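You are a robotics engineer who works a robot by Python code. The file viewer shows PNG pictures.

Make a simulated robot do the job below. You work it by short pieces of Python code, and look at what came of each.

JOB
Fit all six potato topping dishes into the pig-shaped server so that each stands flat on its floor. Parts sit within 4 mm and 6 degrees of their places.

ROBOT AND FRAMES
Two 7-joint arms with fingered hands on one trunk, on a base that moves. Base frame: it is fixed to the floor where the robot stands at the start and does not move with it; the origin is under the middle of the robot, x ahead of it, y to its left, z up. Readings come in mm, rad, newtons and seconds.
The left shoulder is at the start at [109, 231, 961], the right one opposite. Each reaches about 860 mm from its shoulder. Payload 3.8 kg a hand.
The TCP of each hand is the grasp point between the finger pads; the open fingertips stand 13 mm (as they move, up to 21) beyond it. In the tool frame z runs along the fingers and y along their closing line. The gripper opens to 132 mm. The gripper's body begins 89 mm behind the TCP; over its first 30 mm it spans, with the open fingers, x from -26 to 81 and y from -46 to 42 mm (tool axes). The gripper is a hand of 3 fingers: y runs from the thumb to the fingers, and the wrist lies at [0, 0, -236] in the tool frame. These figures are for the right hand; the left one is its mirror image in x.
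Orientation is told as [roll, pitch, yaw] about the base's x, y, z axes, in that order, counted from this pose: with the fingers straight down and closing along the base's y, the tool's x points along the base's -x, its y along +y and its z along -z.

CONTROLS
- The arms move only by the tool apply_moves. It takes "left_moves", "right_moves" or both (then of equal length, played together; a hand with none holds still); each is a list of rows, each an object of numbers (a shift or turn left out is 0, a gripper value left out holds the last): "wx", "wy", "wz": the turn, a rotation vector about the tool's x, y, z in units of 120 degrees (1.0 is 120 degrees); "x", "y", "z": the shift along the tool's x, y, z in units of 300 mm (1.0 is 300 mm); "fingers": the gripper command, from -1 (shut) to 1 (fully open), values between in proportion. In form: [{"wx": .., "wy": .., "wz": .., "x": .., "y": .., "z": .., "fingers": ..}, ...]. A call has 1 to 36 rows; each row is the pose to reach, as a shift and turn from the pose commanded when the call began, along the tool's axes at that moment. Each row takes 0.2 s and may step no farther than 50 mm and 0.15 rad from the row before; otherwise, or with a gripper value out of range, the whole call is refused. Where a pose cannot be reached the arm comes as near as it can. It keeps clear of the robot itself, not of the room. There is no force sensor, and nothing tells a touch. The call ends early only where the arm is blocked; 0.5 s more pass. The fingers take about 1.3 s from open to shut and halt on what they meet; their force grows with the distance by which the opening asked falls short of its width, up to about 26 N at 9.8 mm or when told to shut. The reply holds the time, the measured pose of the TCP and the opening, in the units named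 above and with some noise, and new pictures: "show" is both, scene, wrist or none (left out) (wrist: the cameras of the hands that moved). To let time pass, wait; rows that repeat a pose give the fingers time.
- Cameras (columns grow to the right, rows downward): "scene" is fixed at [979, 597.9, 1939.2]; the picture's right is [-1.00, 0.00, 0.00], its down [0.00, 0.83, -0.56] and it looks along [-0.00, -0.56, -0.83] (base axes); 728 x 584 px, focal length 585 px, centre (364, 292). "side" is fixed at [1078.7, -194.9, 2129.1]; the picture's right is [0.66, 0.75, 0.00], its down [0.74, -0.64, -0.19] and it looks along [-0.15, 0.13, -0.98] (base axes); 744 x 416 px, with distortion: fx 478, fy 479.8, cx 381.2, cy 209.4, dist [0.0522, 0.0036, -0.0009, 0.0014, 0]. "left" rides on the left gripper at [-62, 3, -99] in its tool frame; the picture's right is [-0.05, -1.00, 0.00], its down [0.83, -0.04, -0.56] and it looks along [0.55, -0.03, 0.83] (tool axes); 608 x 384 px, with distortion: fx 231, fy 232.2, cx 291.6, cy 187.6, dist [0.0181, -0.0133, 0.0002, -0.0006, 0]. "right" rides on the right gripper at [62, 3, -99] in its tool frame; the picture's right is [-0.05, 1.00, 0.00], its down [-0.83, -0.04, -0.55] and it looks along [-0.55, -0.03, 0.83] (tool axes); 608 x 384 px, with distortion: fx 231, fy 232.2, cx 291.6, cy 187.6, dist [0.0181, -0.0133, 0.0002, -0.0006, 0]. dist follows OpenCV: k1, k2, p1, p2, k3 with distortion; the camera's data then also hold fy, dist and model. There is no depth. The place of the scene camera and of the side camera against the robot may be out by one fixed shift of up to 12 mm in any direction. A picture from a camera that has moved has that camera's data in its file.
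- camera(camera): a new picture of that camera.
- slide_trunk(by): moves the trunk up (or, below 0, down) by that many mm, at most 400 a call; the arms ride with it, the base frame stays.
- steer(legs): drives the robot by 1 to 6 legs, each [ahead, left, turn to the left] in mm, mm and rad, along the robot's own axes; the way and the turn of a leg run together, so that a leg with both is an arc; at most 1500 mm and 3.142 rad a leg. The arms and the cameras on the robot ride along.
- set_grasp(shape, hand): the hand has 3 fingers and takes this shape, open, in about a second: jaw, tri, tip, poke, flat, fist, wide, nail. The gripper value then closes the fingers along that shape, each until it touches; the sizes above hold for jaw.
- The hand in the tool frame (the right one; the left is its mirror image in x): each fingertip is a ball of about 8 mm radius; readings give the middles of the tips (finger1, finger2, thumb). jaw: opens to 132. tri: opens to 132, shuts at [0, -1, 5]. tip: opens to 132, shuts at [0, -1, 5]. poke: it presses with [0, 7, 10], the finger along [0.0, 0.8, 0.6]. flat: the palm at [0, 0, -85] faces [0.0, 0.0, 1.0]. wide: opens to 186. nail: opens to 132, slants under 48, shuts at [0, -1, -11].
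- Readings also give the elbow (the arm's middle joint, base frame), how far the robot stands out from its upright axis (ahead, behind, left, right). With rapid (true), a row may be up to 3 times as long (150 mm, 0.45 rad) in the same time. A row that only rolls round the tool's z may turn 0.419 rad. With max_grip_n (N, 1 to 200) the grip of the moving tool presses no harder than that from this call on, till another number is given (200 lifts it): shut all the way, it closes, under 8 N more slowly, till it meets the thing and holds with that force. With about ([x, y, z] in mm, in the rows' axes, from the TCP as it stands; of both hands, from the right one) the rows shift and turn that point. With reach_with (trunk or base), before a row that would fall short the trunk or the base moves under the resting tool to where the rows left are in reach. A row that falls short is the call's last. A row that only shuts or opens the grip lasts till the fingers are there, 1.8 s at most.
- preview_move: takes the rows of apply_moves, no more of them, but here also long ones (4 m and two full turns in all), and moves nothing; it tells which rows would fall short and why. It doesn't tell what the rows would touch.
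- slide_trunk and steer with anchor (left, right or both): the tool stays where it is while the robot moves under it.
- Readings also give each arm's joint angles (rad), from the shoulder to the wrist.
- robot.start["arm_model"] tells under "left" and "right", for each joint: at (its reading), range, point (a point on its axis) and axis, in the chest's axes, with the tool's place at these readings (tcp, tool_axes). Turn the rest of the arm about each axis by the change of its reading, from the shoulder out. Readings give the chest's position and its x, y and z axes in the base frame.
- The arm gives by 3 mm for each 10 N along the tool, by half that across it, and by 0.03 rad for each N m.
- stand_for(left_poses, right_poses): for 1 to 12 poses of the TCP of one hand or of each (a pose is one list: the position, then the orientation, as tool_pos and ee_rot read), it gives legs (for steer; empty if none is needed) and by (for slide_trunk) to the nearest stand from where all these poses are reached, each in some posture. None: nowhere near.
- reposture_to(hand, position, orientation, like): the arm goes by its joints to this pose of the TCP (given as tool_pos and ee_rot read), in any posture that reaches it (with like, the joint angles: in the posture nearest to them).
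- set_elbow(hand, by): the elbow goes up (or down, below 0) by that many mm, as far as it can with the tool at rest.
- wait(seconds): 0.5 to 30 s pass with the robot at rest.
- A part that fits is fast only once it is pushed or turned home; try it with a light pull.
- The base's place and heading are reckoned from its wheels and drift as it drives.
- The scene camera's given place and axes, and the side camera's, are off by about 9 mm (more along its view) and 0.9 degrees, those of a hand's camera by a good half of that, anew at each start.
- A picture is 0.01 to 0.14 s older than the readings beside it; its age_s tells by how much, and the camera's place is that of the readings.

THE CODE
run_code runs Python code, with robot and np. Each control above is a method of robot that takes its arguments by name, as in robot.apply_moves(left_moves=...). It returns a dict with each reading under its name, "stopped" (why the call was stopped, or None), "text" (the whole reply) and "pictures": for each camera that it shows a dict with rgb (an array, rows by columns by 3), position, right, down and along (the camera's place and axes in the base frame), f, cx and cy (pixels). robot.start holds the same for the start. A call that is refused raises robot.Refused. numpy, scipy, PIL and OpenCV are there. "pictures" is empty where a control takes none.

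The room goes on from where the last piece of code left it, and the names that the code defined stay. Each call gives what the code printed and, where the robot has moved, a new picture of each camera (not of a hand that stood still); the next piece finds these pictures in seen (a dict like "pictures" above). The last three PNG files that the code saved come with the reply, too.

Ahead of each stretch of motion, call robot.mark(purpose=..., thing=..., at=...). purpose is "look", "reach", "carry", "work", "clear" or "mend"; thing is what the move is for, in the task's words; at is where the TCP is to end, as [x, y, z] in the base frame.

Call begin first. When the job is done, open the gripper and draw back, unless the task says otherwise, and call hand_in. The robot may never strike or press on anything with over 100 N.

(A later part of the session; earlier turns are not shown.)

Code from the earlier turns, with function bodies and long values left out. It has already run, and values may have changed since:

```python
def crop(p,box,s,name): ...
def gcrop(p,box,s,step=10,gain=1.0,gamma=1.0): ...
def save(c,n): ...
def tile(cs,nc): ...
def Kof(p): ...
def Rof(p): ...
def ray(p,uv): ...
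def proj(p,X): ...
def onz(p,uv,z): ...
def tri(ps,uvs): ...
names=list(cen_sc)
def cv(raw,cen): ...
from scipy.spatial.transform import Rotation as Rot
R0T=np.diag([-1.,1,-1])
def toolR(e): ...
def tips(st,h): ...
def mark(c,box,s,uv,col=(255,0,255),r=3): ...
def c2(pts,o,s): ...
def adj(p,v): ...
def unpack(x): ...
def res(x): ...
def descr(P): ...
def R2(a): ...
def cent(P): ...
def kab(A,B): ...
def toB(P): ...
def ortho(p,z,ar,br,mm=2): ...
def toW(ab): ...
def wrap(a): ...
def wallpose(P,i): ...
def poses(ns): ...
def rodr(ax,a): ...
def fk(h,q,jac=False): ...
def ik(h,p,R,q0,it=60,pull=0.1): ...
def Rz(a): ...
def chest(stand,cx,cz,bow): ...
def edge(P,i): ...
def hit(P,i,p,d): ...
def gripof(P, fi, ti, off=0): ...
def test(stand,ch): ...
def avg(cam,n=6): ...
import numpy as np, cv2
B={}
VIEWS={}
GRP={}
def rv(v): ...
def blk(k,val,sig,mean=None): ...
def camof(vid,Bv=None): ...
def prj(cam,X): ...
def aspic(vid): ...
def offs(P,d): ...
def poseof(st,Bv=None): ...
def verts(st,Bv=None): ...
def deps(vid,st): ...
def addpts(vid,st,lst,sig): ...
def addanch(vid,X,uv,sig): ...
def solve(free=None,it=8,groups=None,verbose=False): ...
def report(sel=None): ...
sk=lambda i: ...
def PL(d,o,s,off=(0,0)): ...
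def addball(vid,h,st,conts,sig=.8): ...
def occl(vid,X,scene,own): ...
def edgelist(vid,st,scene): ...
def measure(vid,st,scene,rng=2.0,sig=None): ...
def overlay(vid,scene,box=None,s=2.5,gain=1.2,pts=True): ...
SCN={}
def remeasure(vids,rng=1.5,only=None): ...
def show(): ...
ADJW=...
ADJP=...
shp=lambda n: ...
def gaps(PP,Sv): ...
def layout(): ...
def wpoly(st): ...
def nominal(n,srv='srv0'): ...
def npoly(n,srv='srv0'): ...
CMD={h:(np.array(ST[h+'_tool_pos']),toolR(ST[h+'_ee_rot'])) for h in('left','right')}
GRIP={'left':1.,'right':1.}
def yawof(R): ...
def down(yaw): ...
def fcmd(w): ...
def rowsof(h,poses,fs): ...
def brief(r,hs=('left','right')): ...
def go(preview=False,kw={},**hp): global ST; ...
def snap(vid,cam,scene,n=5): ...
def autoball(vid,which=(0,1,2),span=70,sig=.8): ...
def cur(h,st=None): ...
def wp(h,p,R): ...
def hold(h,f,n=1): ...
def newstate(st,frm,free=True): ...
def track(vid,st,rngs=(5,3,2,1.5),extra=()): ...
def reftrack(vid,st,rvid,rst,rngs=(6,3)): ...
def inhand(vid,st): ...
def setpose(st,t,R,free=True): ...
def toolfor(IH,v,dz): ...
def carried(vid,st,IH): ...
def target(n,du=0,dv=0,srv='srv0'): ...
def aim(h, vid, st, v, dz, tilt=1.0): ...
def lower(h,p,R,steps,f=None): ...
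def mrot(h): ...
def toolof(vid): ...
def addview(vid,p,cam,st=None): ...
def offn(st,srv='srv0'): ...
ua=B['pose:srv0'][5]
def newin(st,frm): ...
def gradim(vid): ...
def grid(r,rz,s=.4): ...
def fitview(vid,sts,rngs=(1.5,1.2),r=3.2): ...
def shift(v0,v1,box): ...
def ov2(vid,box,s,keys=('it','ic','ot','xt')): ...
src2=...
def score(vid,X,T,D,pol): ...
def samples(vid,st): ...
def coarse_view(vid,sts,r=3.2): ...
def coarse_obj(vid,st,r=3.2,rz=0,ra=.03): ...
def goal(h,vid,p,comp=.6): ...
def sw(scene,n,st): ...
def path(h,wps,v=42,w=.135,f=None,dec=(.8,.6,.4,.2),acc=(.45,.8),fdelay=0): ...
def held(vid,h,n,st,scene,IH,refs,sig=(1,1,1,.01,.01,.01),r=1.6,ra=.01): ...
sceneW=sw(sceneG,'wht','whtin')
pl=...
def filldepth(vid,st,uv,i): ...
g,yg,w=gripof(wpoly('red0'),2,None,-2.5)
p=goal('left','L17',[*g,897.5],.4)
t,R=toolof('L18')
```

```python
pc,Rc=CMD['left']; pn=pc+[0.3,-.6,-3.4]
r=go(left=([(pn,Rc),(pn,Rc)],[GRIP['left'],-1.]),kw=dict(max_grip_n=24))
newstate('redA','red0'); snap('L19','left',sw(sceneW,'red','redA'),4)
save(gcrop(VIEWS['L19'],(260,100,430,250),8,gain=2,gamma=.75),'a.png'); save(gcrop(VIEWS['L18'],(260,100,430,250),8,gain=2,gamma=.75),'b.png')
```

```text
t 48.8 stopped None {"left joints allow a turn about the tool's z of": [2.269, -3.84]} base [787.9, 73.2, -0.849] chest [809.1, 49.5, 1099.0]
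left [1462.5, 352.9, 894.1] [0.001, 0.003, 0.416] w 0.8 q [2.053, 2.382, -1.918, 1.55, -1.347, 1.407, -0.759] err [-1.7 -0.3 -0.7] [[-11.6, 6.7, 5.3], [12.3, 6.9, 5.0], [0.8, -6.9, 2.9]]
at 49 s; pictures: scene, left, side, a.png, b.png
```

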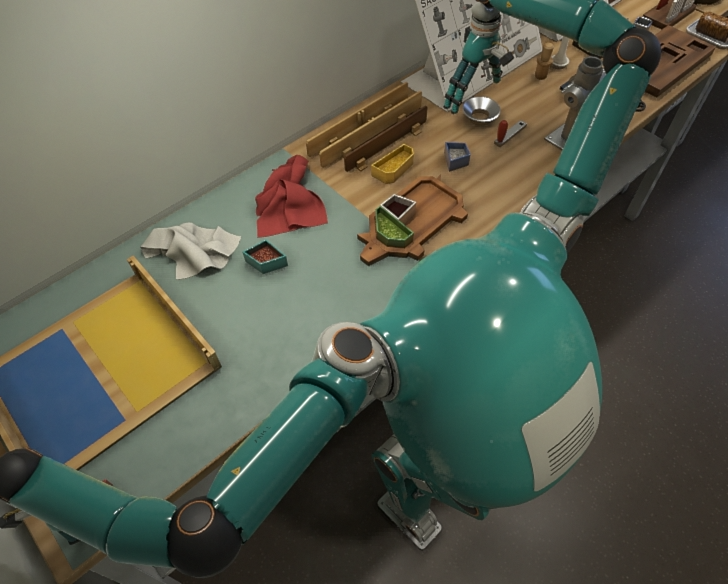

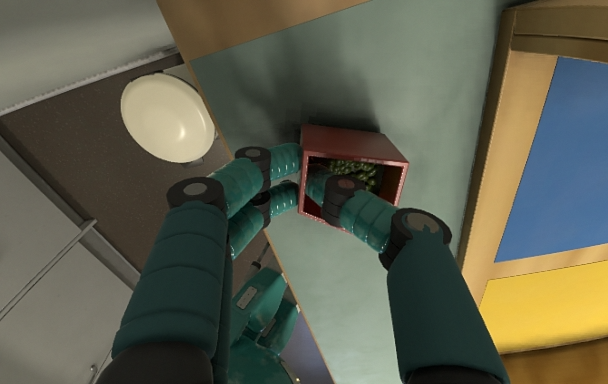

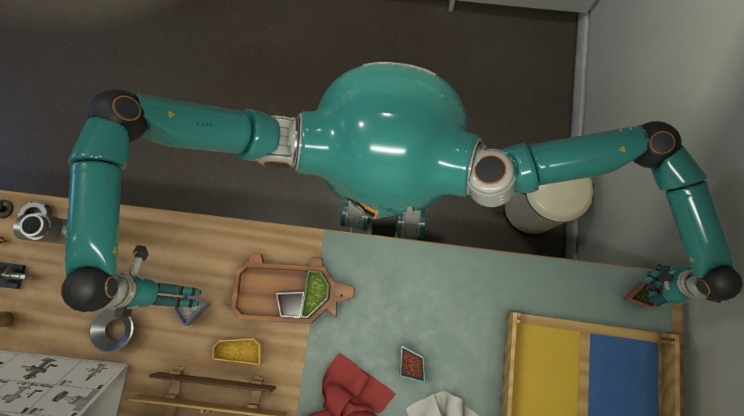

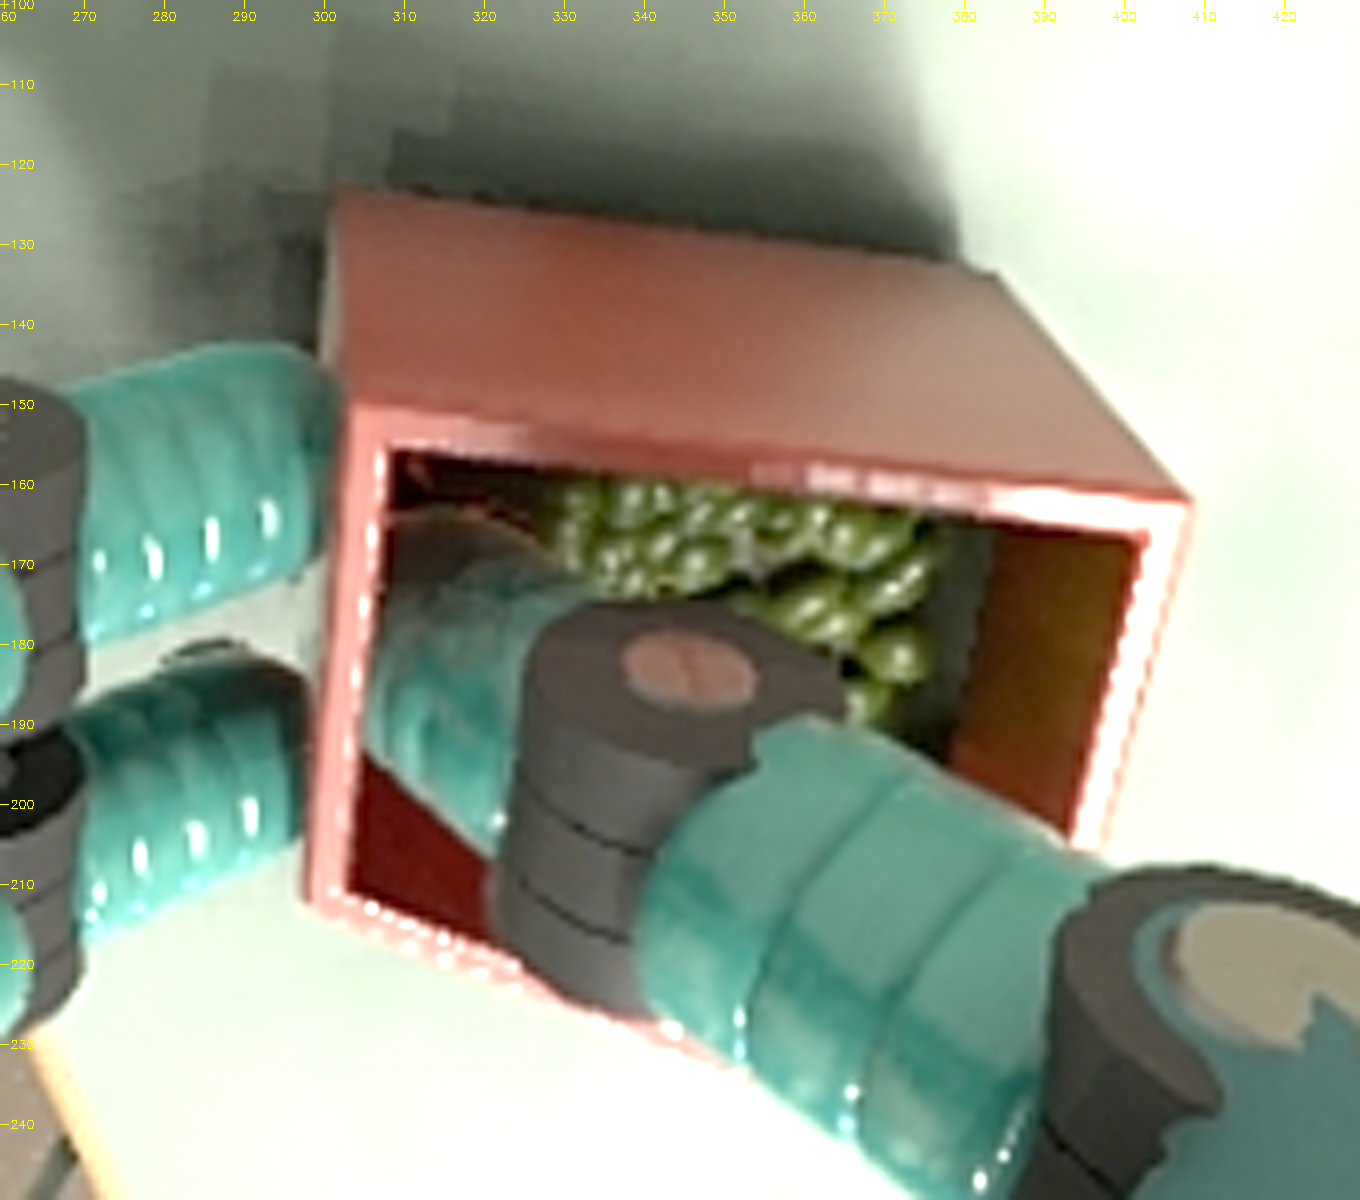

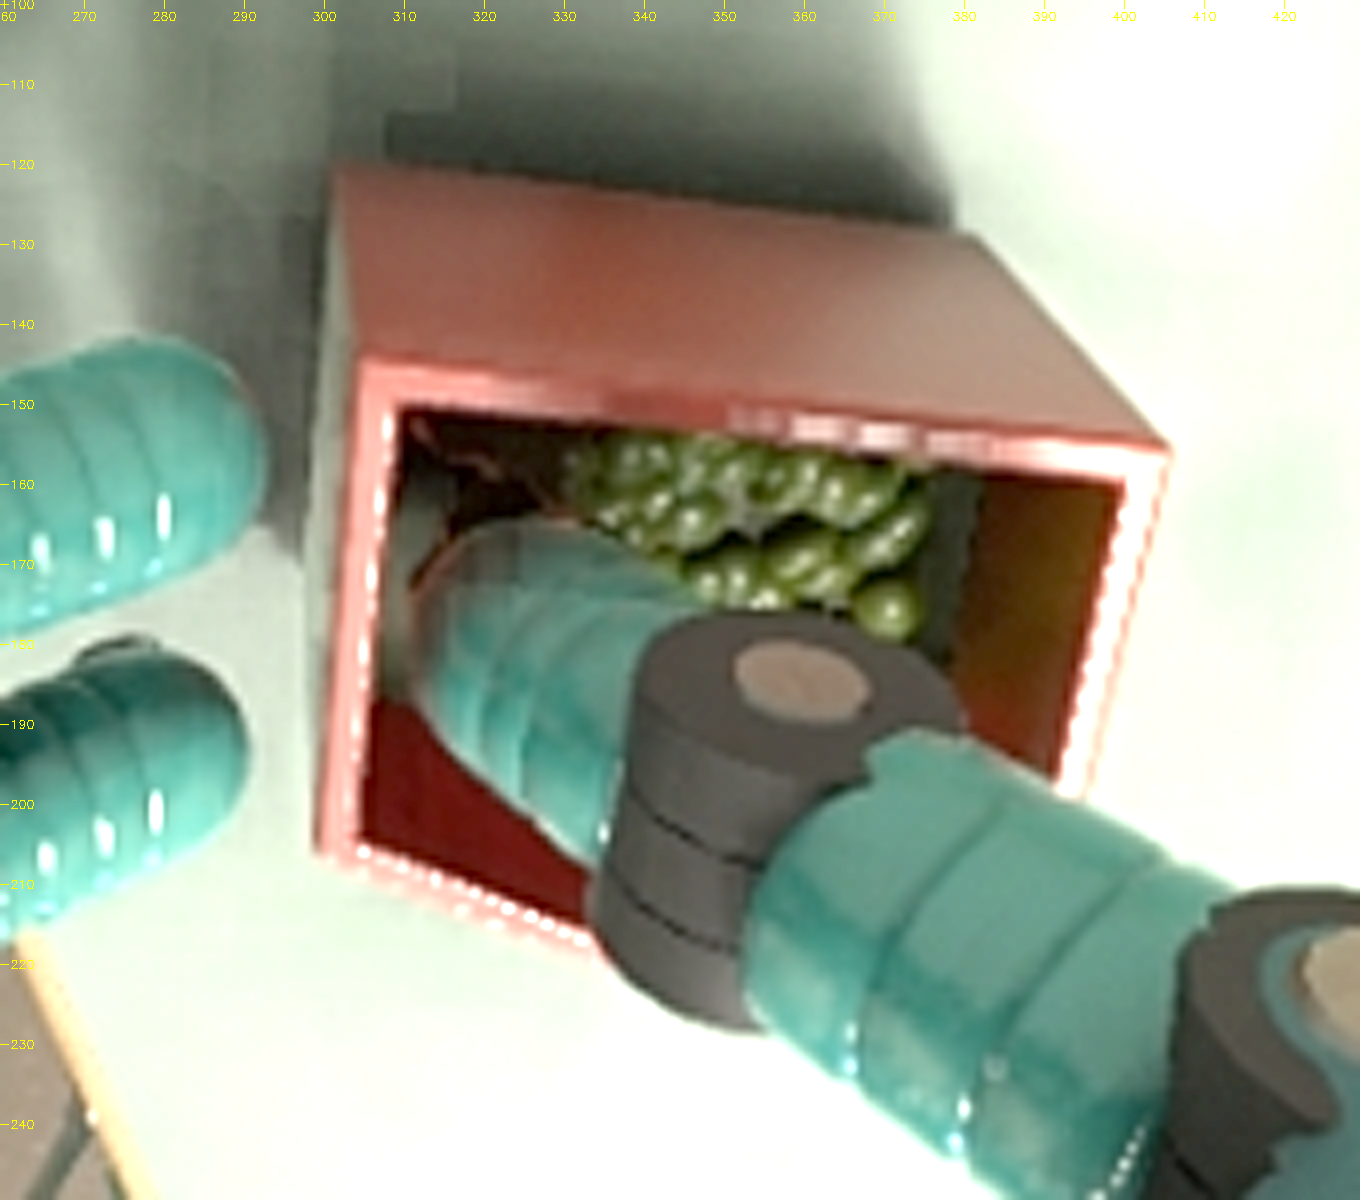

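```python
src2=src2.replace("for z in np.arange(0,-46,-5): sp.append((T+[0,0,z],10.5 if z>-8 else 14.5))","sl=np.clip((75-abs(T[1]))/68,0,1)*.42*sgn\n            for z in np.arange(0,-46,-5): sp.append((T+[0,-z*sl,z],9.3 if z>-12 else 13.5))").replace("a=T+[0,0,-45];","a=T+[0,45*sl,-45];"); exec(src2)
def RP(l): return PL(dict(zip([('ot',3),('ot',0),('ot',2),('it',3),('it',0),('it',2),('ob',3),('ob',0)],l)),(260,100),8)
addpts('L18','red0',RP([(357,354),(1175,447),(320,858),(400,408),(1120,487),(360,838),(330,160),(976,232)]),.4); GRP.pop(('ed','L18','red0'))
solve(it=5,free=lambda k:k=='vp:L18',groups=lambda k:k[1]=='L18'); remeasure(['L18','L17'],1.5,only=['red0']); solve(it=3); report(lambda k:k[1]=='L18'); print(B['vp:L18'],toolof('L18')[0]); descr(shp('red')); LAY=layout()
addpts('L19','redA',RP([(347,400),(1195,497),(308,908),(390,451),(1143,540),(350,888),(330,185),(998,272)]),.4)
solve(it=8,free=lambda k:k=='pose:redA',groups=lambda k:k[2]=='redA'); track('L19','redA',(1.2,)); IH=inhand('L19','redA'); print(IH); GRP.pop(('pt','L19','redA')); GRP.pop(('ed','L19','redA'))
pe,_=toolfor(IH,nominal('red'),0); robot.mark(purpose="carry",thing="red topping dish",at=[float(x) for x in pe])
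pc,Rc=CMD['left']; r=go(left=([(pc+[0,0,z],Rc) for z in(5,15,30)],[-1]*3))
sc_=sw(sceneW,'red','redB'); snap('L20','left',sc_,4); carried('L20','redB',IH); save(overlay('L20',sc_,(260,100,430,250),8,gain=1.8),'a.png')
```

```text
('pt', 'L18', 'red0') 16 med 0.75 rms 0.82
('ed', 'L18', 'red0') 31 med 0.51 rms 0.91
[-1.21  -0.462 -0.92   0.002 -0.002 -0.001] [1462.157  355.273  898.115]
 len [57.647 60.091 37.52  50.164] 
 ang [ 99.511  61.613 113.202  85.675] 
 dir [-150.273   91.34    24.542  -69.783] area -2462
gaps [0.564 1.75 ] rms 0.20170078048984552
track redA 27 med 0.29 [1468.988  327.008    0.519   -0.027    0.001    0.001] sd [0.088 0.215 0.206 0.005 0.003 0.003]
(array([  5.365, -27.502,  30.969]), array([[-0.914, -0.406, -0.011],
       [-0.406,  0.914,  0.024],
       [ 0.   ,  0.026, -1.   ]]))
t 49.9 stopped None {"left joints allow a turn about the tool's z of": [2.269, -3.84]} base [787.9, 73.2, -0.849] chest [809.3, 48.3, 1098.8]
left [1463.3, 353.2, 924.4] [0.0, 0.0, 0.417] w 0.8 q [2.058, 2.393, -1.829, 1.539, -1.356, 1.503, -0.757] err [-0.9  0.  -0.4] [[-11.6, 6.7, 5.3], [12.3, 6.9, 5.0], [0.8, -6.9, 2.9]]
at 50 s; pictures: scene, left, side, a.png
```

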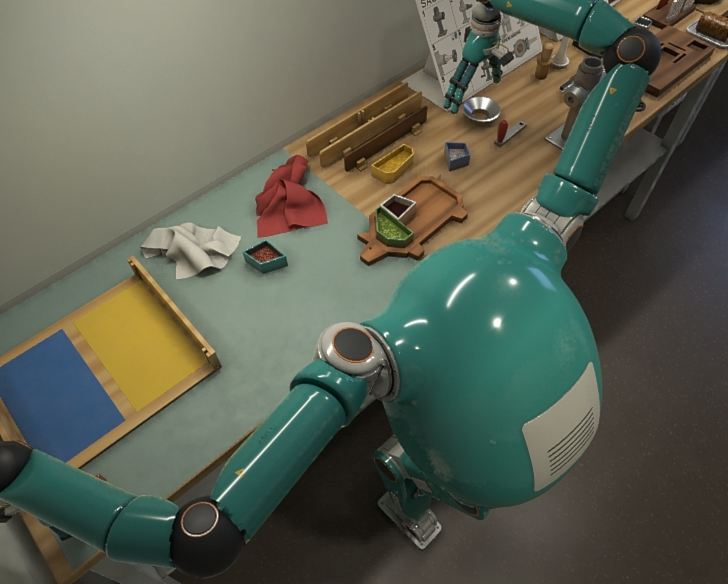

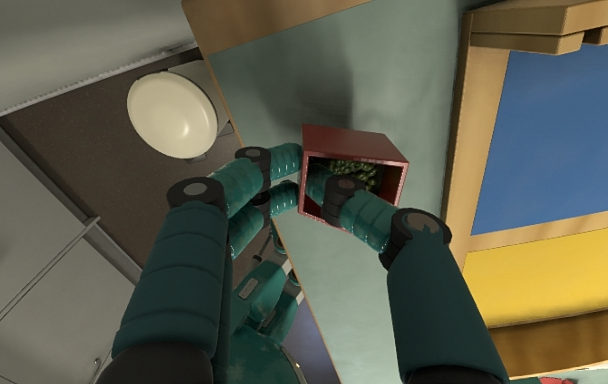

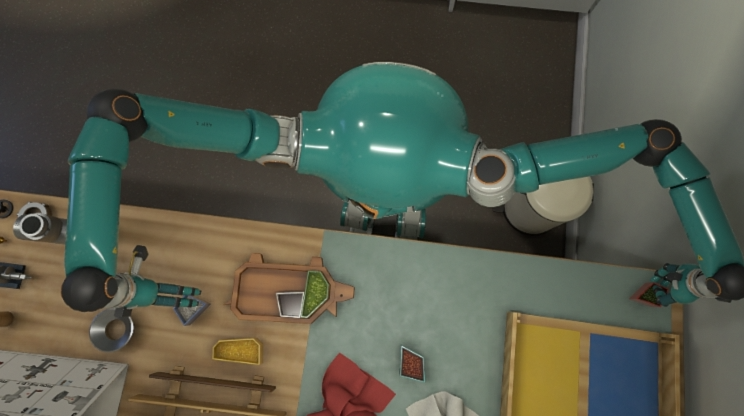

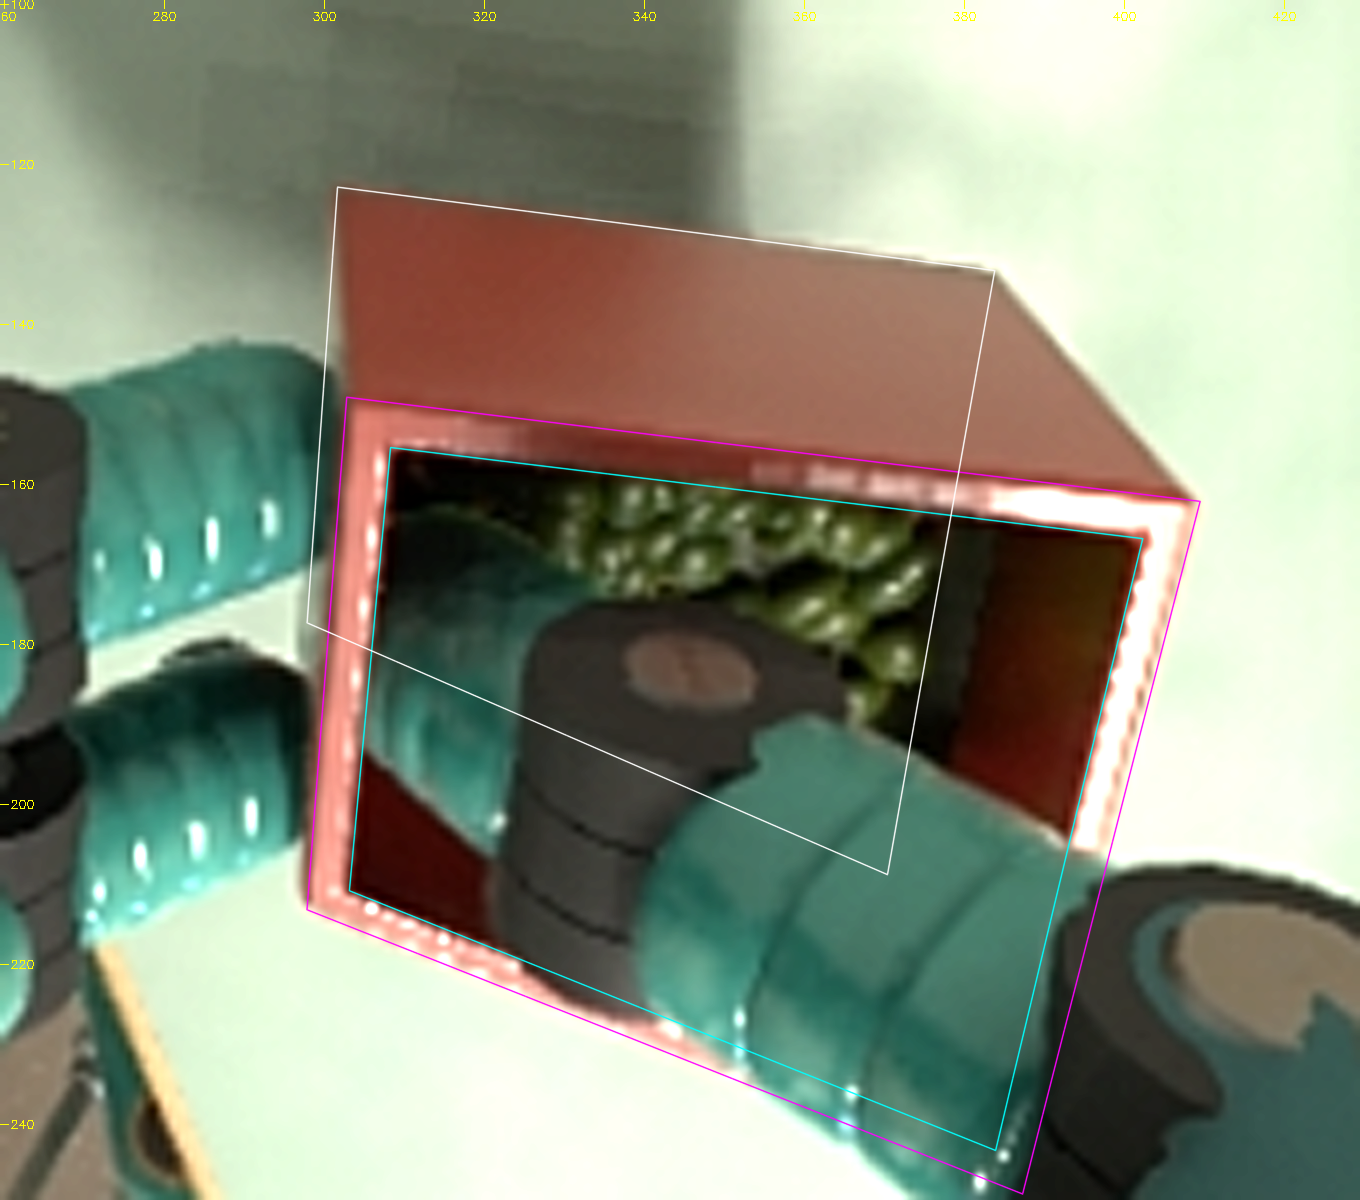

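```python
pt,Rt=toolfor(IH,target('red',-12,3.5),20); p0=CMD['left'][0]; turn=wrap(yawof(Rt)-yawof(CMD['left'][1])); print(pt,turn,Rot.from_matrix(Rt@R0T).as_euler('xyz'))
pl=path('left',[[*(p0[:2]*.9+pt[:2]*.1),975,turn*.1],[*(p0[:2]*.1+pt[:2]*.9),974,turn*.9],[pt[0],pt[1],958,turn],[*pt,turn,Rt]],v=42); r=go(True,left=pl)
if 'every row' in r['text']:
    r=go(left=pl); held('L21','left','red','redC',sceneW,IH,['srv0','grn2in','whtin'],r=.8)
```

```text
[ 854.886 -296.225  921.45 ] 0.37028687203079036 [ 0.024 -0.011  0.792]
26 left hand would fall short: row 16, 17, 18, 19, 20, 21, 22, 23, 24, 25, 26 (row 16: joint 2 at its end (1 is at the shoulder); short by 24.0 mm and 0.0 rad; another posture of the arm reaches the last pose; with reach_with the robot looks for a place from which the rows are in reach)
left fingertips at the last pose, as now bent (base frame): [[857.0, -283.0, 916.0], [840.0, -300.0, 916.0], [859.0, -301.0, 918.0]]
at 50 s; pictures: scene, side
```

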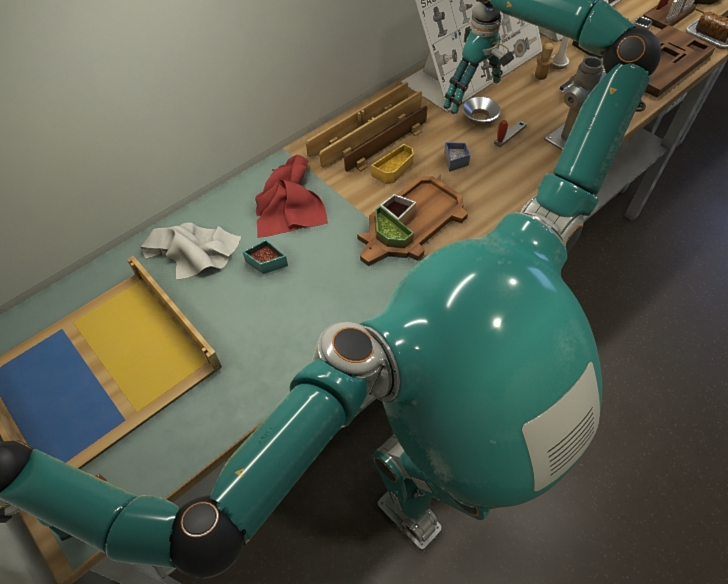

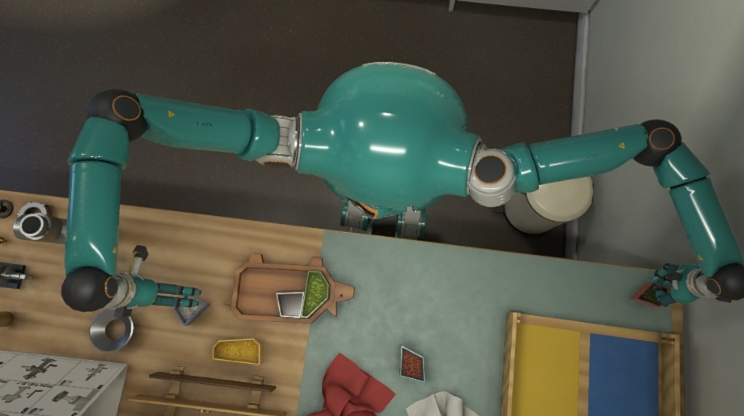

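```python
print(tri([aspic('sc0'),aspic('sd0')],[(211,352),(515,313)]))
def W3(a,b,z): return [*toW((a,b)),z]
pl=path('left',[[*W3(745,1250,985),turn*.1],[*W3(850,900,992),turn*.5],[*W3(815,560,976),turn*.88],[pt[0],pt[1],958,turn],[*pt,turn,Rt]],v=42); r=go(True,left=pl)
for a,_ in pl[0][-8:]: print((a[:2]-pt[:2])@R2(ua),a[2])
```

```text
(array([1291.085,   47.051,  925.771]), np.float64(0.9941213969442675))
27 every row is in reach
left fingertips at the last pose, as now bent (base frame): [[857.0, -283.0, 916.0], [840.0, -300.0, 916.0], [859.0, -301.0, 918.0]]
[155.682 -43.368] 979.0541649228489
[116.649 -33.689] 976.0253103360097
[ 77.794 -23.254] 973.2860597330149
[ 39.23  -11.965] 969.8754117548831
[ 8.847 -2.738] 964.375393652371
[0. 0.] 945.6555607987056
[0. 0.] 929.5162390688453
[0. 0.] 921.4504612484455
at 50 s; pictures: scene, side
```

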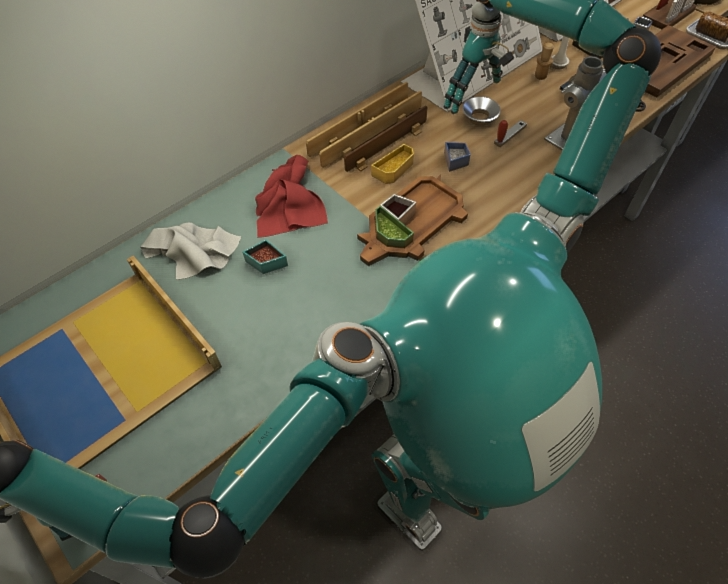

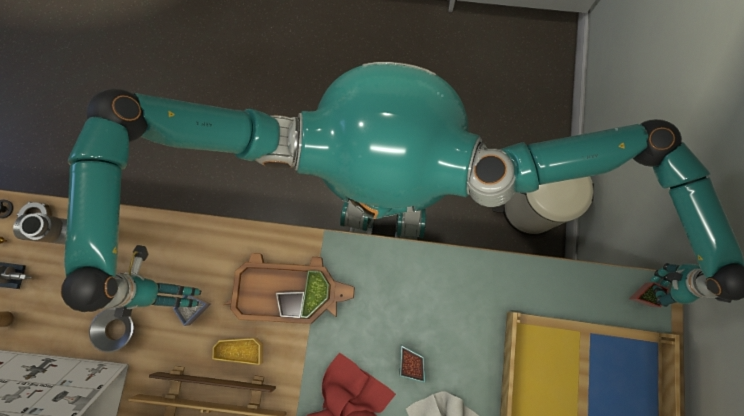

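```python
pl=path('left',[[*W3(745,1250,985),turn*.1],[*W3(850,900,992),turn*.5],[*W3(810,560,976),turn*.88],[pt[0],pt[1],958,turn],[*pt,turn,Rt]],v=42,dec=(.85,.7,.55,.4,.3,.2))
r=go(left=pl); held('L21','left','red','redC',sceneW,IH,['srv0','grn2in','whtin'],r=.8)
```

```text
t 55.9 stopped None {"left joints allow a turn about the tool's z of": [4.887, -1.745]} base [787.9, 73.2, -0.849] chest [809.2, 48.2, 1098.8]
left [852.3, -295.3, 920.6] [0.022, -0.01, 0.791] w 0.8 q [2.372, 0.168, -1.482, 1.48, -1.208, 1.372, 1.834] err [-2.6  0.9 -0.9] [[-11.6, 6.7, 5.3], [11.9, 7.5, 3.7], [0.8, -6.9, 2.9]]
coarse L21 [ 0.4 -0.8  0. ] 0.429 0.297
L21 vp [ 1.333 -0.211 -0.827 -0.005  0.007  0.001]
('ed', 'L21', 'srv0') 36 med 0.70 rms 0.97
('ed', 'L21', 'grn2in') 20 med 1.21 rms 2.53
('ed', 'L21', 'whtin') 33 med 0.52 rms 1.22
pred [ 867.652 -318.308   25.861   -0.005    0.006    0.373]
coarse redC [ 0.  -0.4  0. ] -0.01 0.466 0.4
track redC 32 med 0.39 [ 867.792 -318.292   26.697   -0.011    0.007    0.367] sd [0.144 0.244 0.237 0.005 0.005 0.004]
tool [ 852.358 -295.75   919.443] cmd [ 854.886 -296.225  921.45 ] over floor 18.9
redC off nominal (u,v) [-13.609   5.575] deg -0.43
at 56 s; pictures: scene, left, side, a.png
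```

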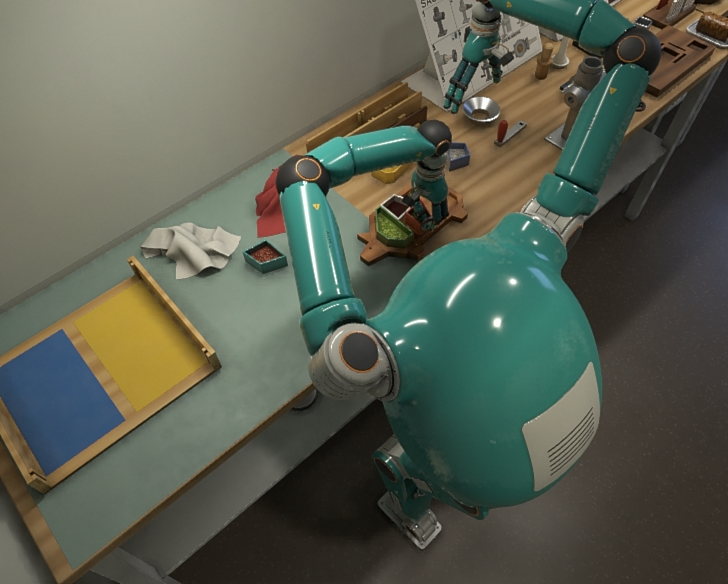

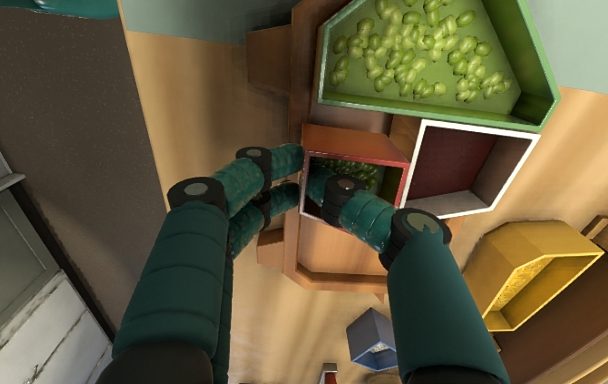

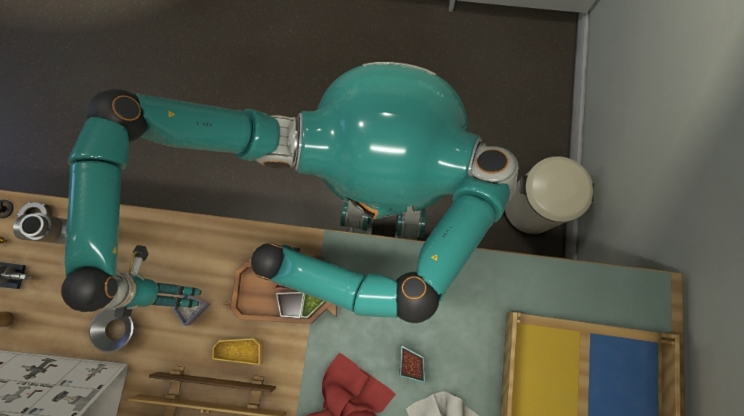

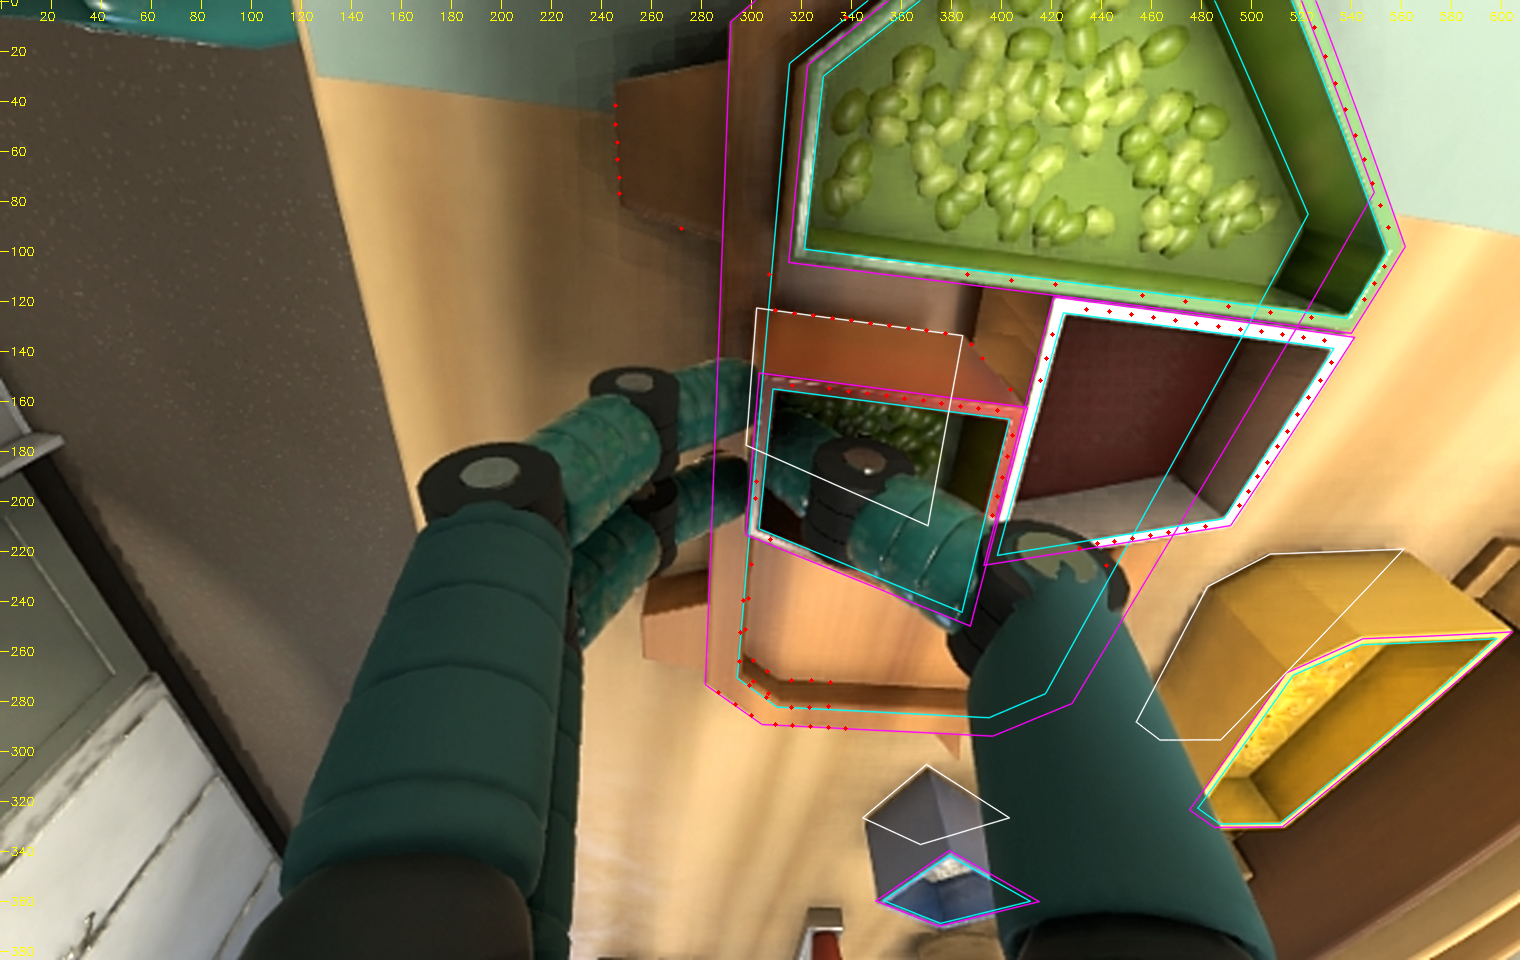

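```python
IH=inhand('L21','redC')
for rng in(3,2,1.5):
    remeasure(['L21'],rng,only=['srv0','grn2in','whtin','yel0','blu0']); remeasure(['L16','L13','L9','R4'],1.5,only=['srv0','grn2in','whtin']); sg=solve(it=3)
report(lambda k:k[1] in('L21','L16','L9')); print(B['vp:L21'],B['glob'],B['cam:left']); LAY=layout(); offn('grn2in'); offn('whtin')
carried('L21','redC',IH); track('L21','redC',(1.5,1.2)); GRP.pop(('ed','L21','redC')); IH=inhand('L21','redC'); offn('redC'); print(IH)
def gapsof(states):
    PP={n:(verts(states[n])['ob'][:,:2] if n in states else npoly(n)) for n in names}; gw,gp=gaps(PP,verts('srv0')['if'][:,:2])
    for a,g_ in zip(ADJW,gw):
        if a[0] in states: print(' wall',a,g_.round(1))
    for a,g_ in zip(ADJP,gp):
        if a[0] in states and a[2] in states: print(' pair',a,g_.round(1))
gapsof({'grn':'grn2in','wht':'whtin','red':'redC'})
save(overlay('L21',SCN['L21'],(230,0,608,320),4,gain=1.5),'a.png')
```

```text
('ed', 'L9', 'srv0') 110 med 0.46 rms 0.81
('ed', 'L9', 'grn2in') 38 med 0.34 rms 0.88
('ed', 'L16', 'srv0') 52 med 0.43 rms 0.62
('ed', 'L16', 'grn2in') 22 med 0.65 rms 1.49
('ed', 'L16', 'whtin') 33 med 0.30 rms 0.38
('ed', 'L21', 'srv0') 43 med 0.44 rms 0.66
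('ed', 'L21', 'grn2in') 19 med 0.41 rms 0.43
('ed', 'L21', 'whtin') 33 med 0.29 rms 0.77
('ed', 'L21', 'yel0') 47 med 0.22 rms 0.45
('ed', 'L21', 'blu0') 7 med 0.35 rms 0.97
[ 0.248 -0.41  -0.05  -0.001  0.002  0.001] [861.968  38.374   2.757  18.935   7.987  14.055   1.881   0.782] [-5.894  0.573 -5.655 -0.001 -0.     0.002]
gaps [0.5   1.687] rms 0.20128148123187306
grn2in off nominal (u,v) [0.567 0.677] deg -0.09
whtin off nominal (u,v) [ 0.932 -0.631] deg -0.49
track redC 31 med 0.39 [ 867.353 -318.105   27.256   -0.01     0.003    0.366] sd [0.195 0.322 0.284 0.007 0.006 0.005]
redC off nominal (u,v) [-13.856   5.833] deg -0.51
(array([  5.283, -27.652,  29.945]), array([[-0.911, -0.412, -0.018],
       [-0.412,  0.911,  0.029],
       [ 0.005,  0.034, -0.999]]))
 wall ('grn', 0, 3) [-0.2 -0.4]
 wall ('grn', 1, 4) [-0.4 -0.6]
 wall ('grn', 2, 5) [-0.2  0.3]
 wall ('grn', 3, 6) [0.5 0.7]
 wall ('grn', 4, 7) [1. 1.]
 wall ('red', 2, 3) [-5.4 -5.3]
 wall ('wht', 0, 7) [-0.4 -0. ]
 pair ('red', 0, 'wht', 2) [9.4 9.8]
 pair ('red', 3, 'grn', 5) [16.2 16.8]
 pair ('wht', 3, 'grn', 5) [0.9 1.3]
at 56 s; pictures: a.png
```

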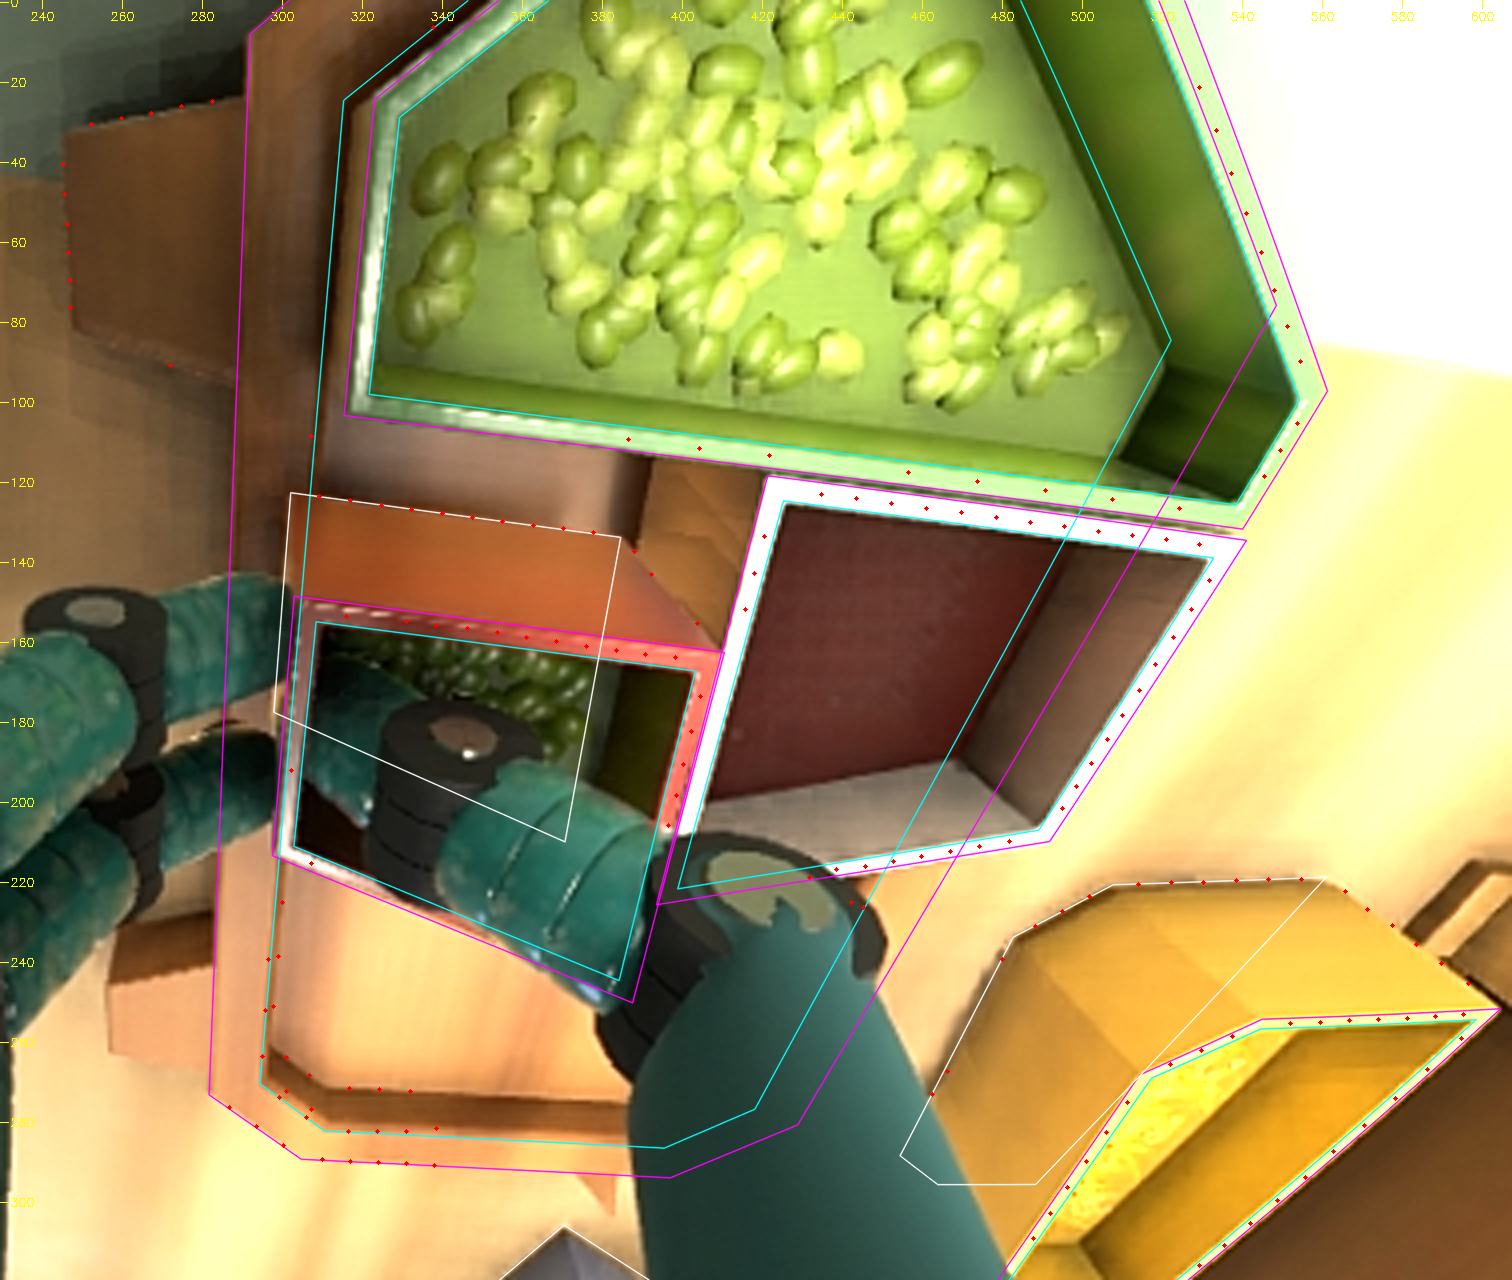

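```python
p,R=aim('left','L21','redC',target('red',-10,-1.2),2.,.7)
r=go(left=lower('left',p,R,[(.6,.05),(1,.15),(1,.35),(1,.65),(1,.88),(1,1)]))
held('L22','left','red','redD',sceneW,IH,['srv0','grn2in','whtin','yel0'],r=.8); gapsof({'grn':'grn2in','wht':'whtin','red':'redD'})
save(overlay('L22',SCN['L22'],(230,0,608,320),4,gain=1.5),'a.png')
```

```text
shift [  7.468  -2.506 -17.137] turn [ 0.007 -0.002  0.009]
t 57.5 stopped None {"left joints allow a turn about the tool's z of": [4.887, -1.745]} base [787.9, 73.2, -0.849] chest [809.3, 48.2, 1098.8]
left [862.1, -297.9, 903.3] [0.029, -0.017, 0.8] w 0.8 q [2.339, 0.169, -1.508, 1.475, -1.225, 1.354, 1.824] err [-0.3  0.8 -1. ] [[-11.6, 6.7, 5.3], [11.9, 7.5, 3.7], [0.8, -6.9, 2.9]]
coarse L22 [-0.8  0.  -0.4] 0.467 0.305
L22 vp [-0.309 -0.182 -0.36   0.001  0.005  0.   ]
('ed', 'L22', 'srv0') 37 med 0.35 rms 0.60
('ed', 'L22', 'grn2in') 24 med 0.29 rms 1.05
('ed', 'L22', 'whtin') 28 med 0.27 rms 0.43
('ed', 'L22', 'yel0') 43 med 0.30 rms 0.41
pred [ 876.855 -320.506    9.998   -0.001    0.005    0.375]
coarse redD [ 0.  -0.4  0. ] -0.01 0.505 0.434
track redD 18 med 0.34 [ 876.661 -320.558    9.912   -0.001    0.009    0.372] sd [0.255 0.421 0.273 0.008 0.007 0.004]
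tool [ 861.119 -298.413  902.844] cmd [ 862.354 -298.731  904.314] over floor 1.9
redD off nominal (u,v) [-9.124 -2.549] deg -0.19
 wall ('grn', 0, 3) [-0.2 -0.4]
 wall ('grn', 1, 4) [-0.4 -0.6]
 wall ('grn', 2, 5) [-0.2  0.3]
 wall ('grn', 3, 6) [0.5 0.7]
 wall ('grn', 4, 7) [1. 1.]
 wall ('red', 2, 3) [3. 3.]
 wall ('wht', 0, 7) [-0.4 -0. ]
 pair ('red', 0, 'wht', 2) [0.7 0.8]
 pair ('red', 3, 'grn', 5) [11.  11.4]
 pair ('wht', 3, 'grn', 5) [0.9 1.3]
at 58 s; pictures: scene, left, side, a.png
```

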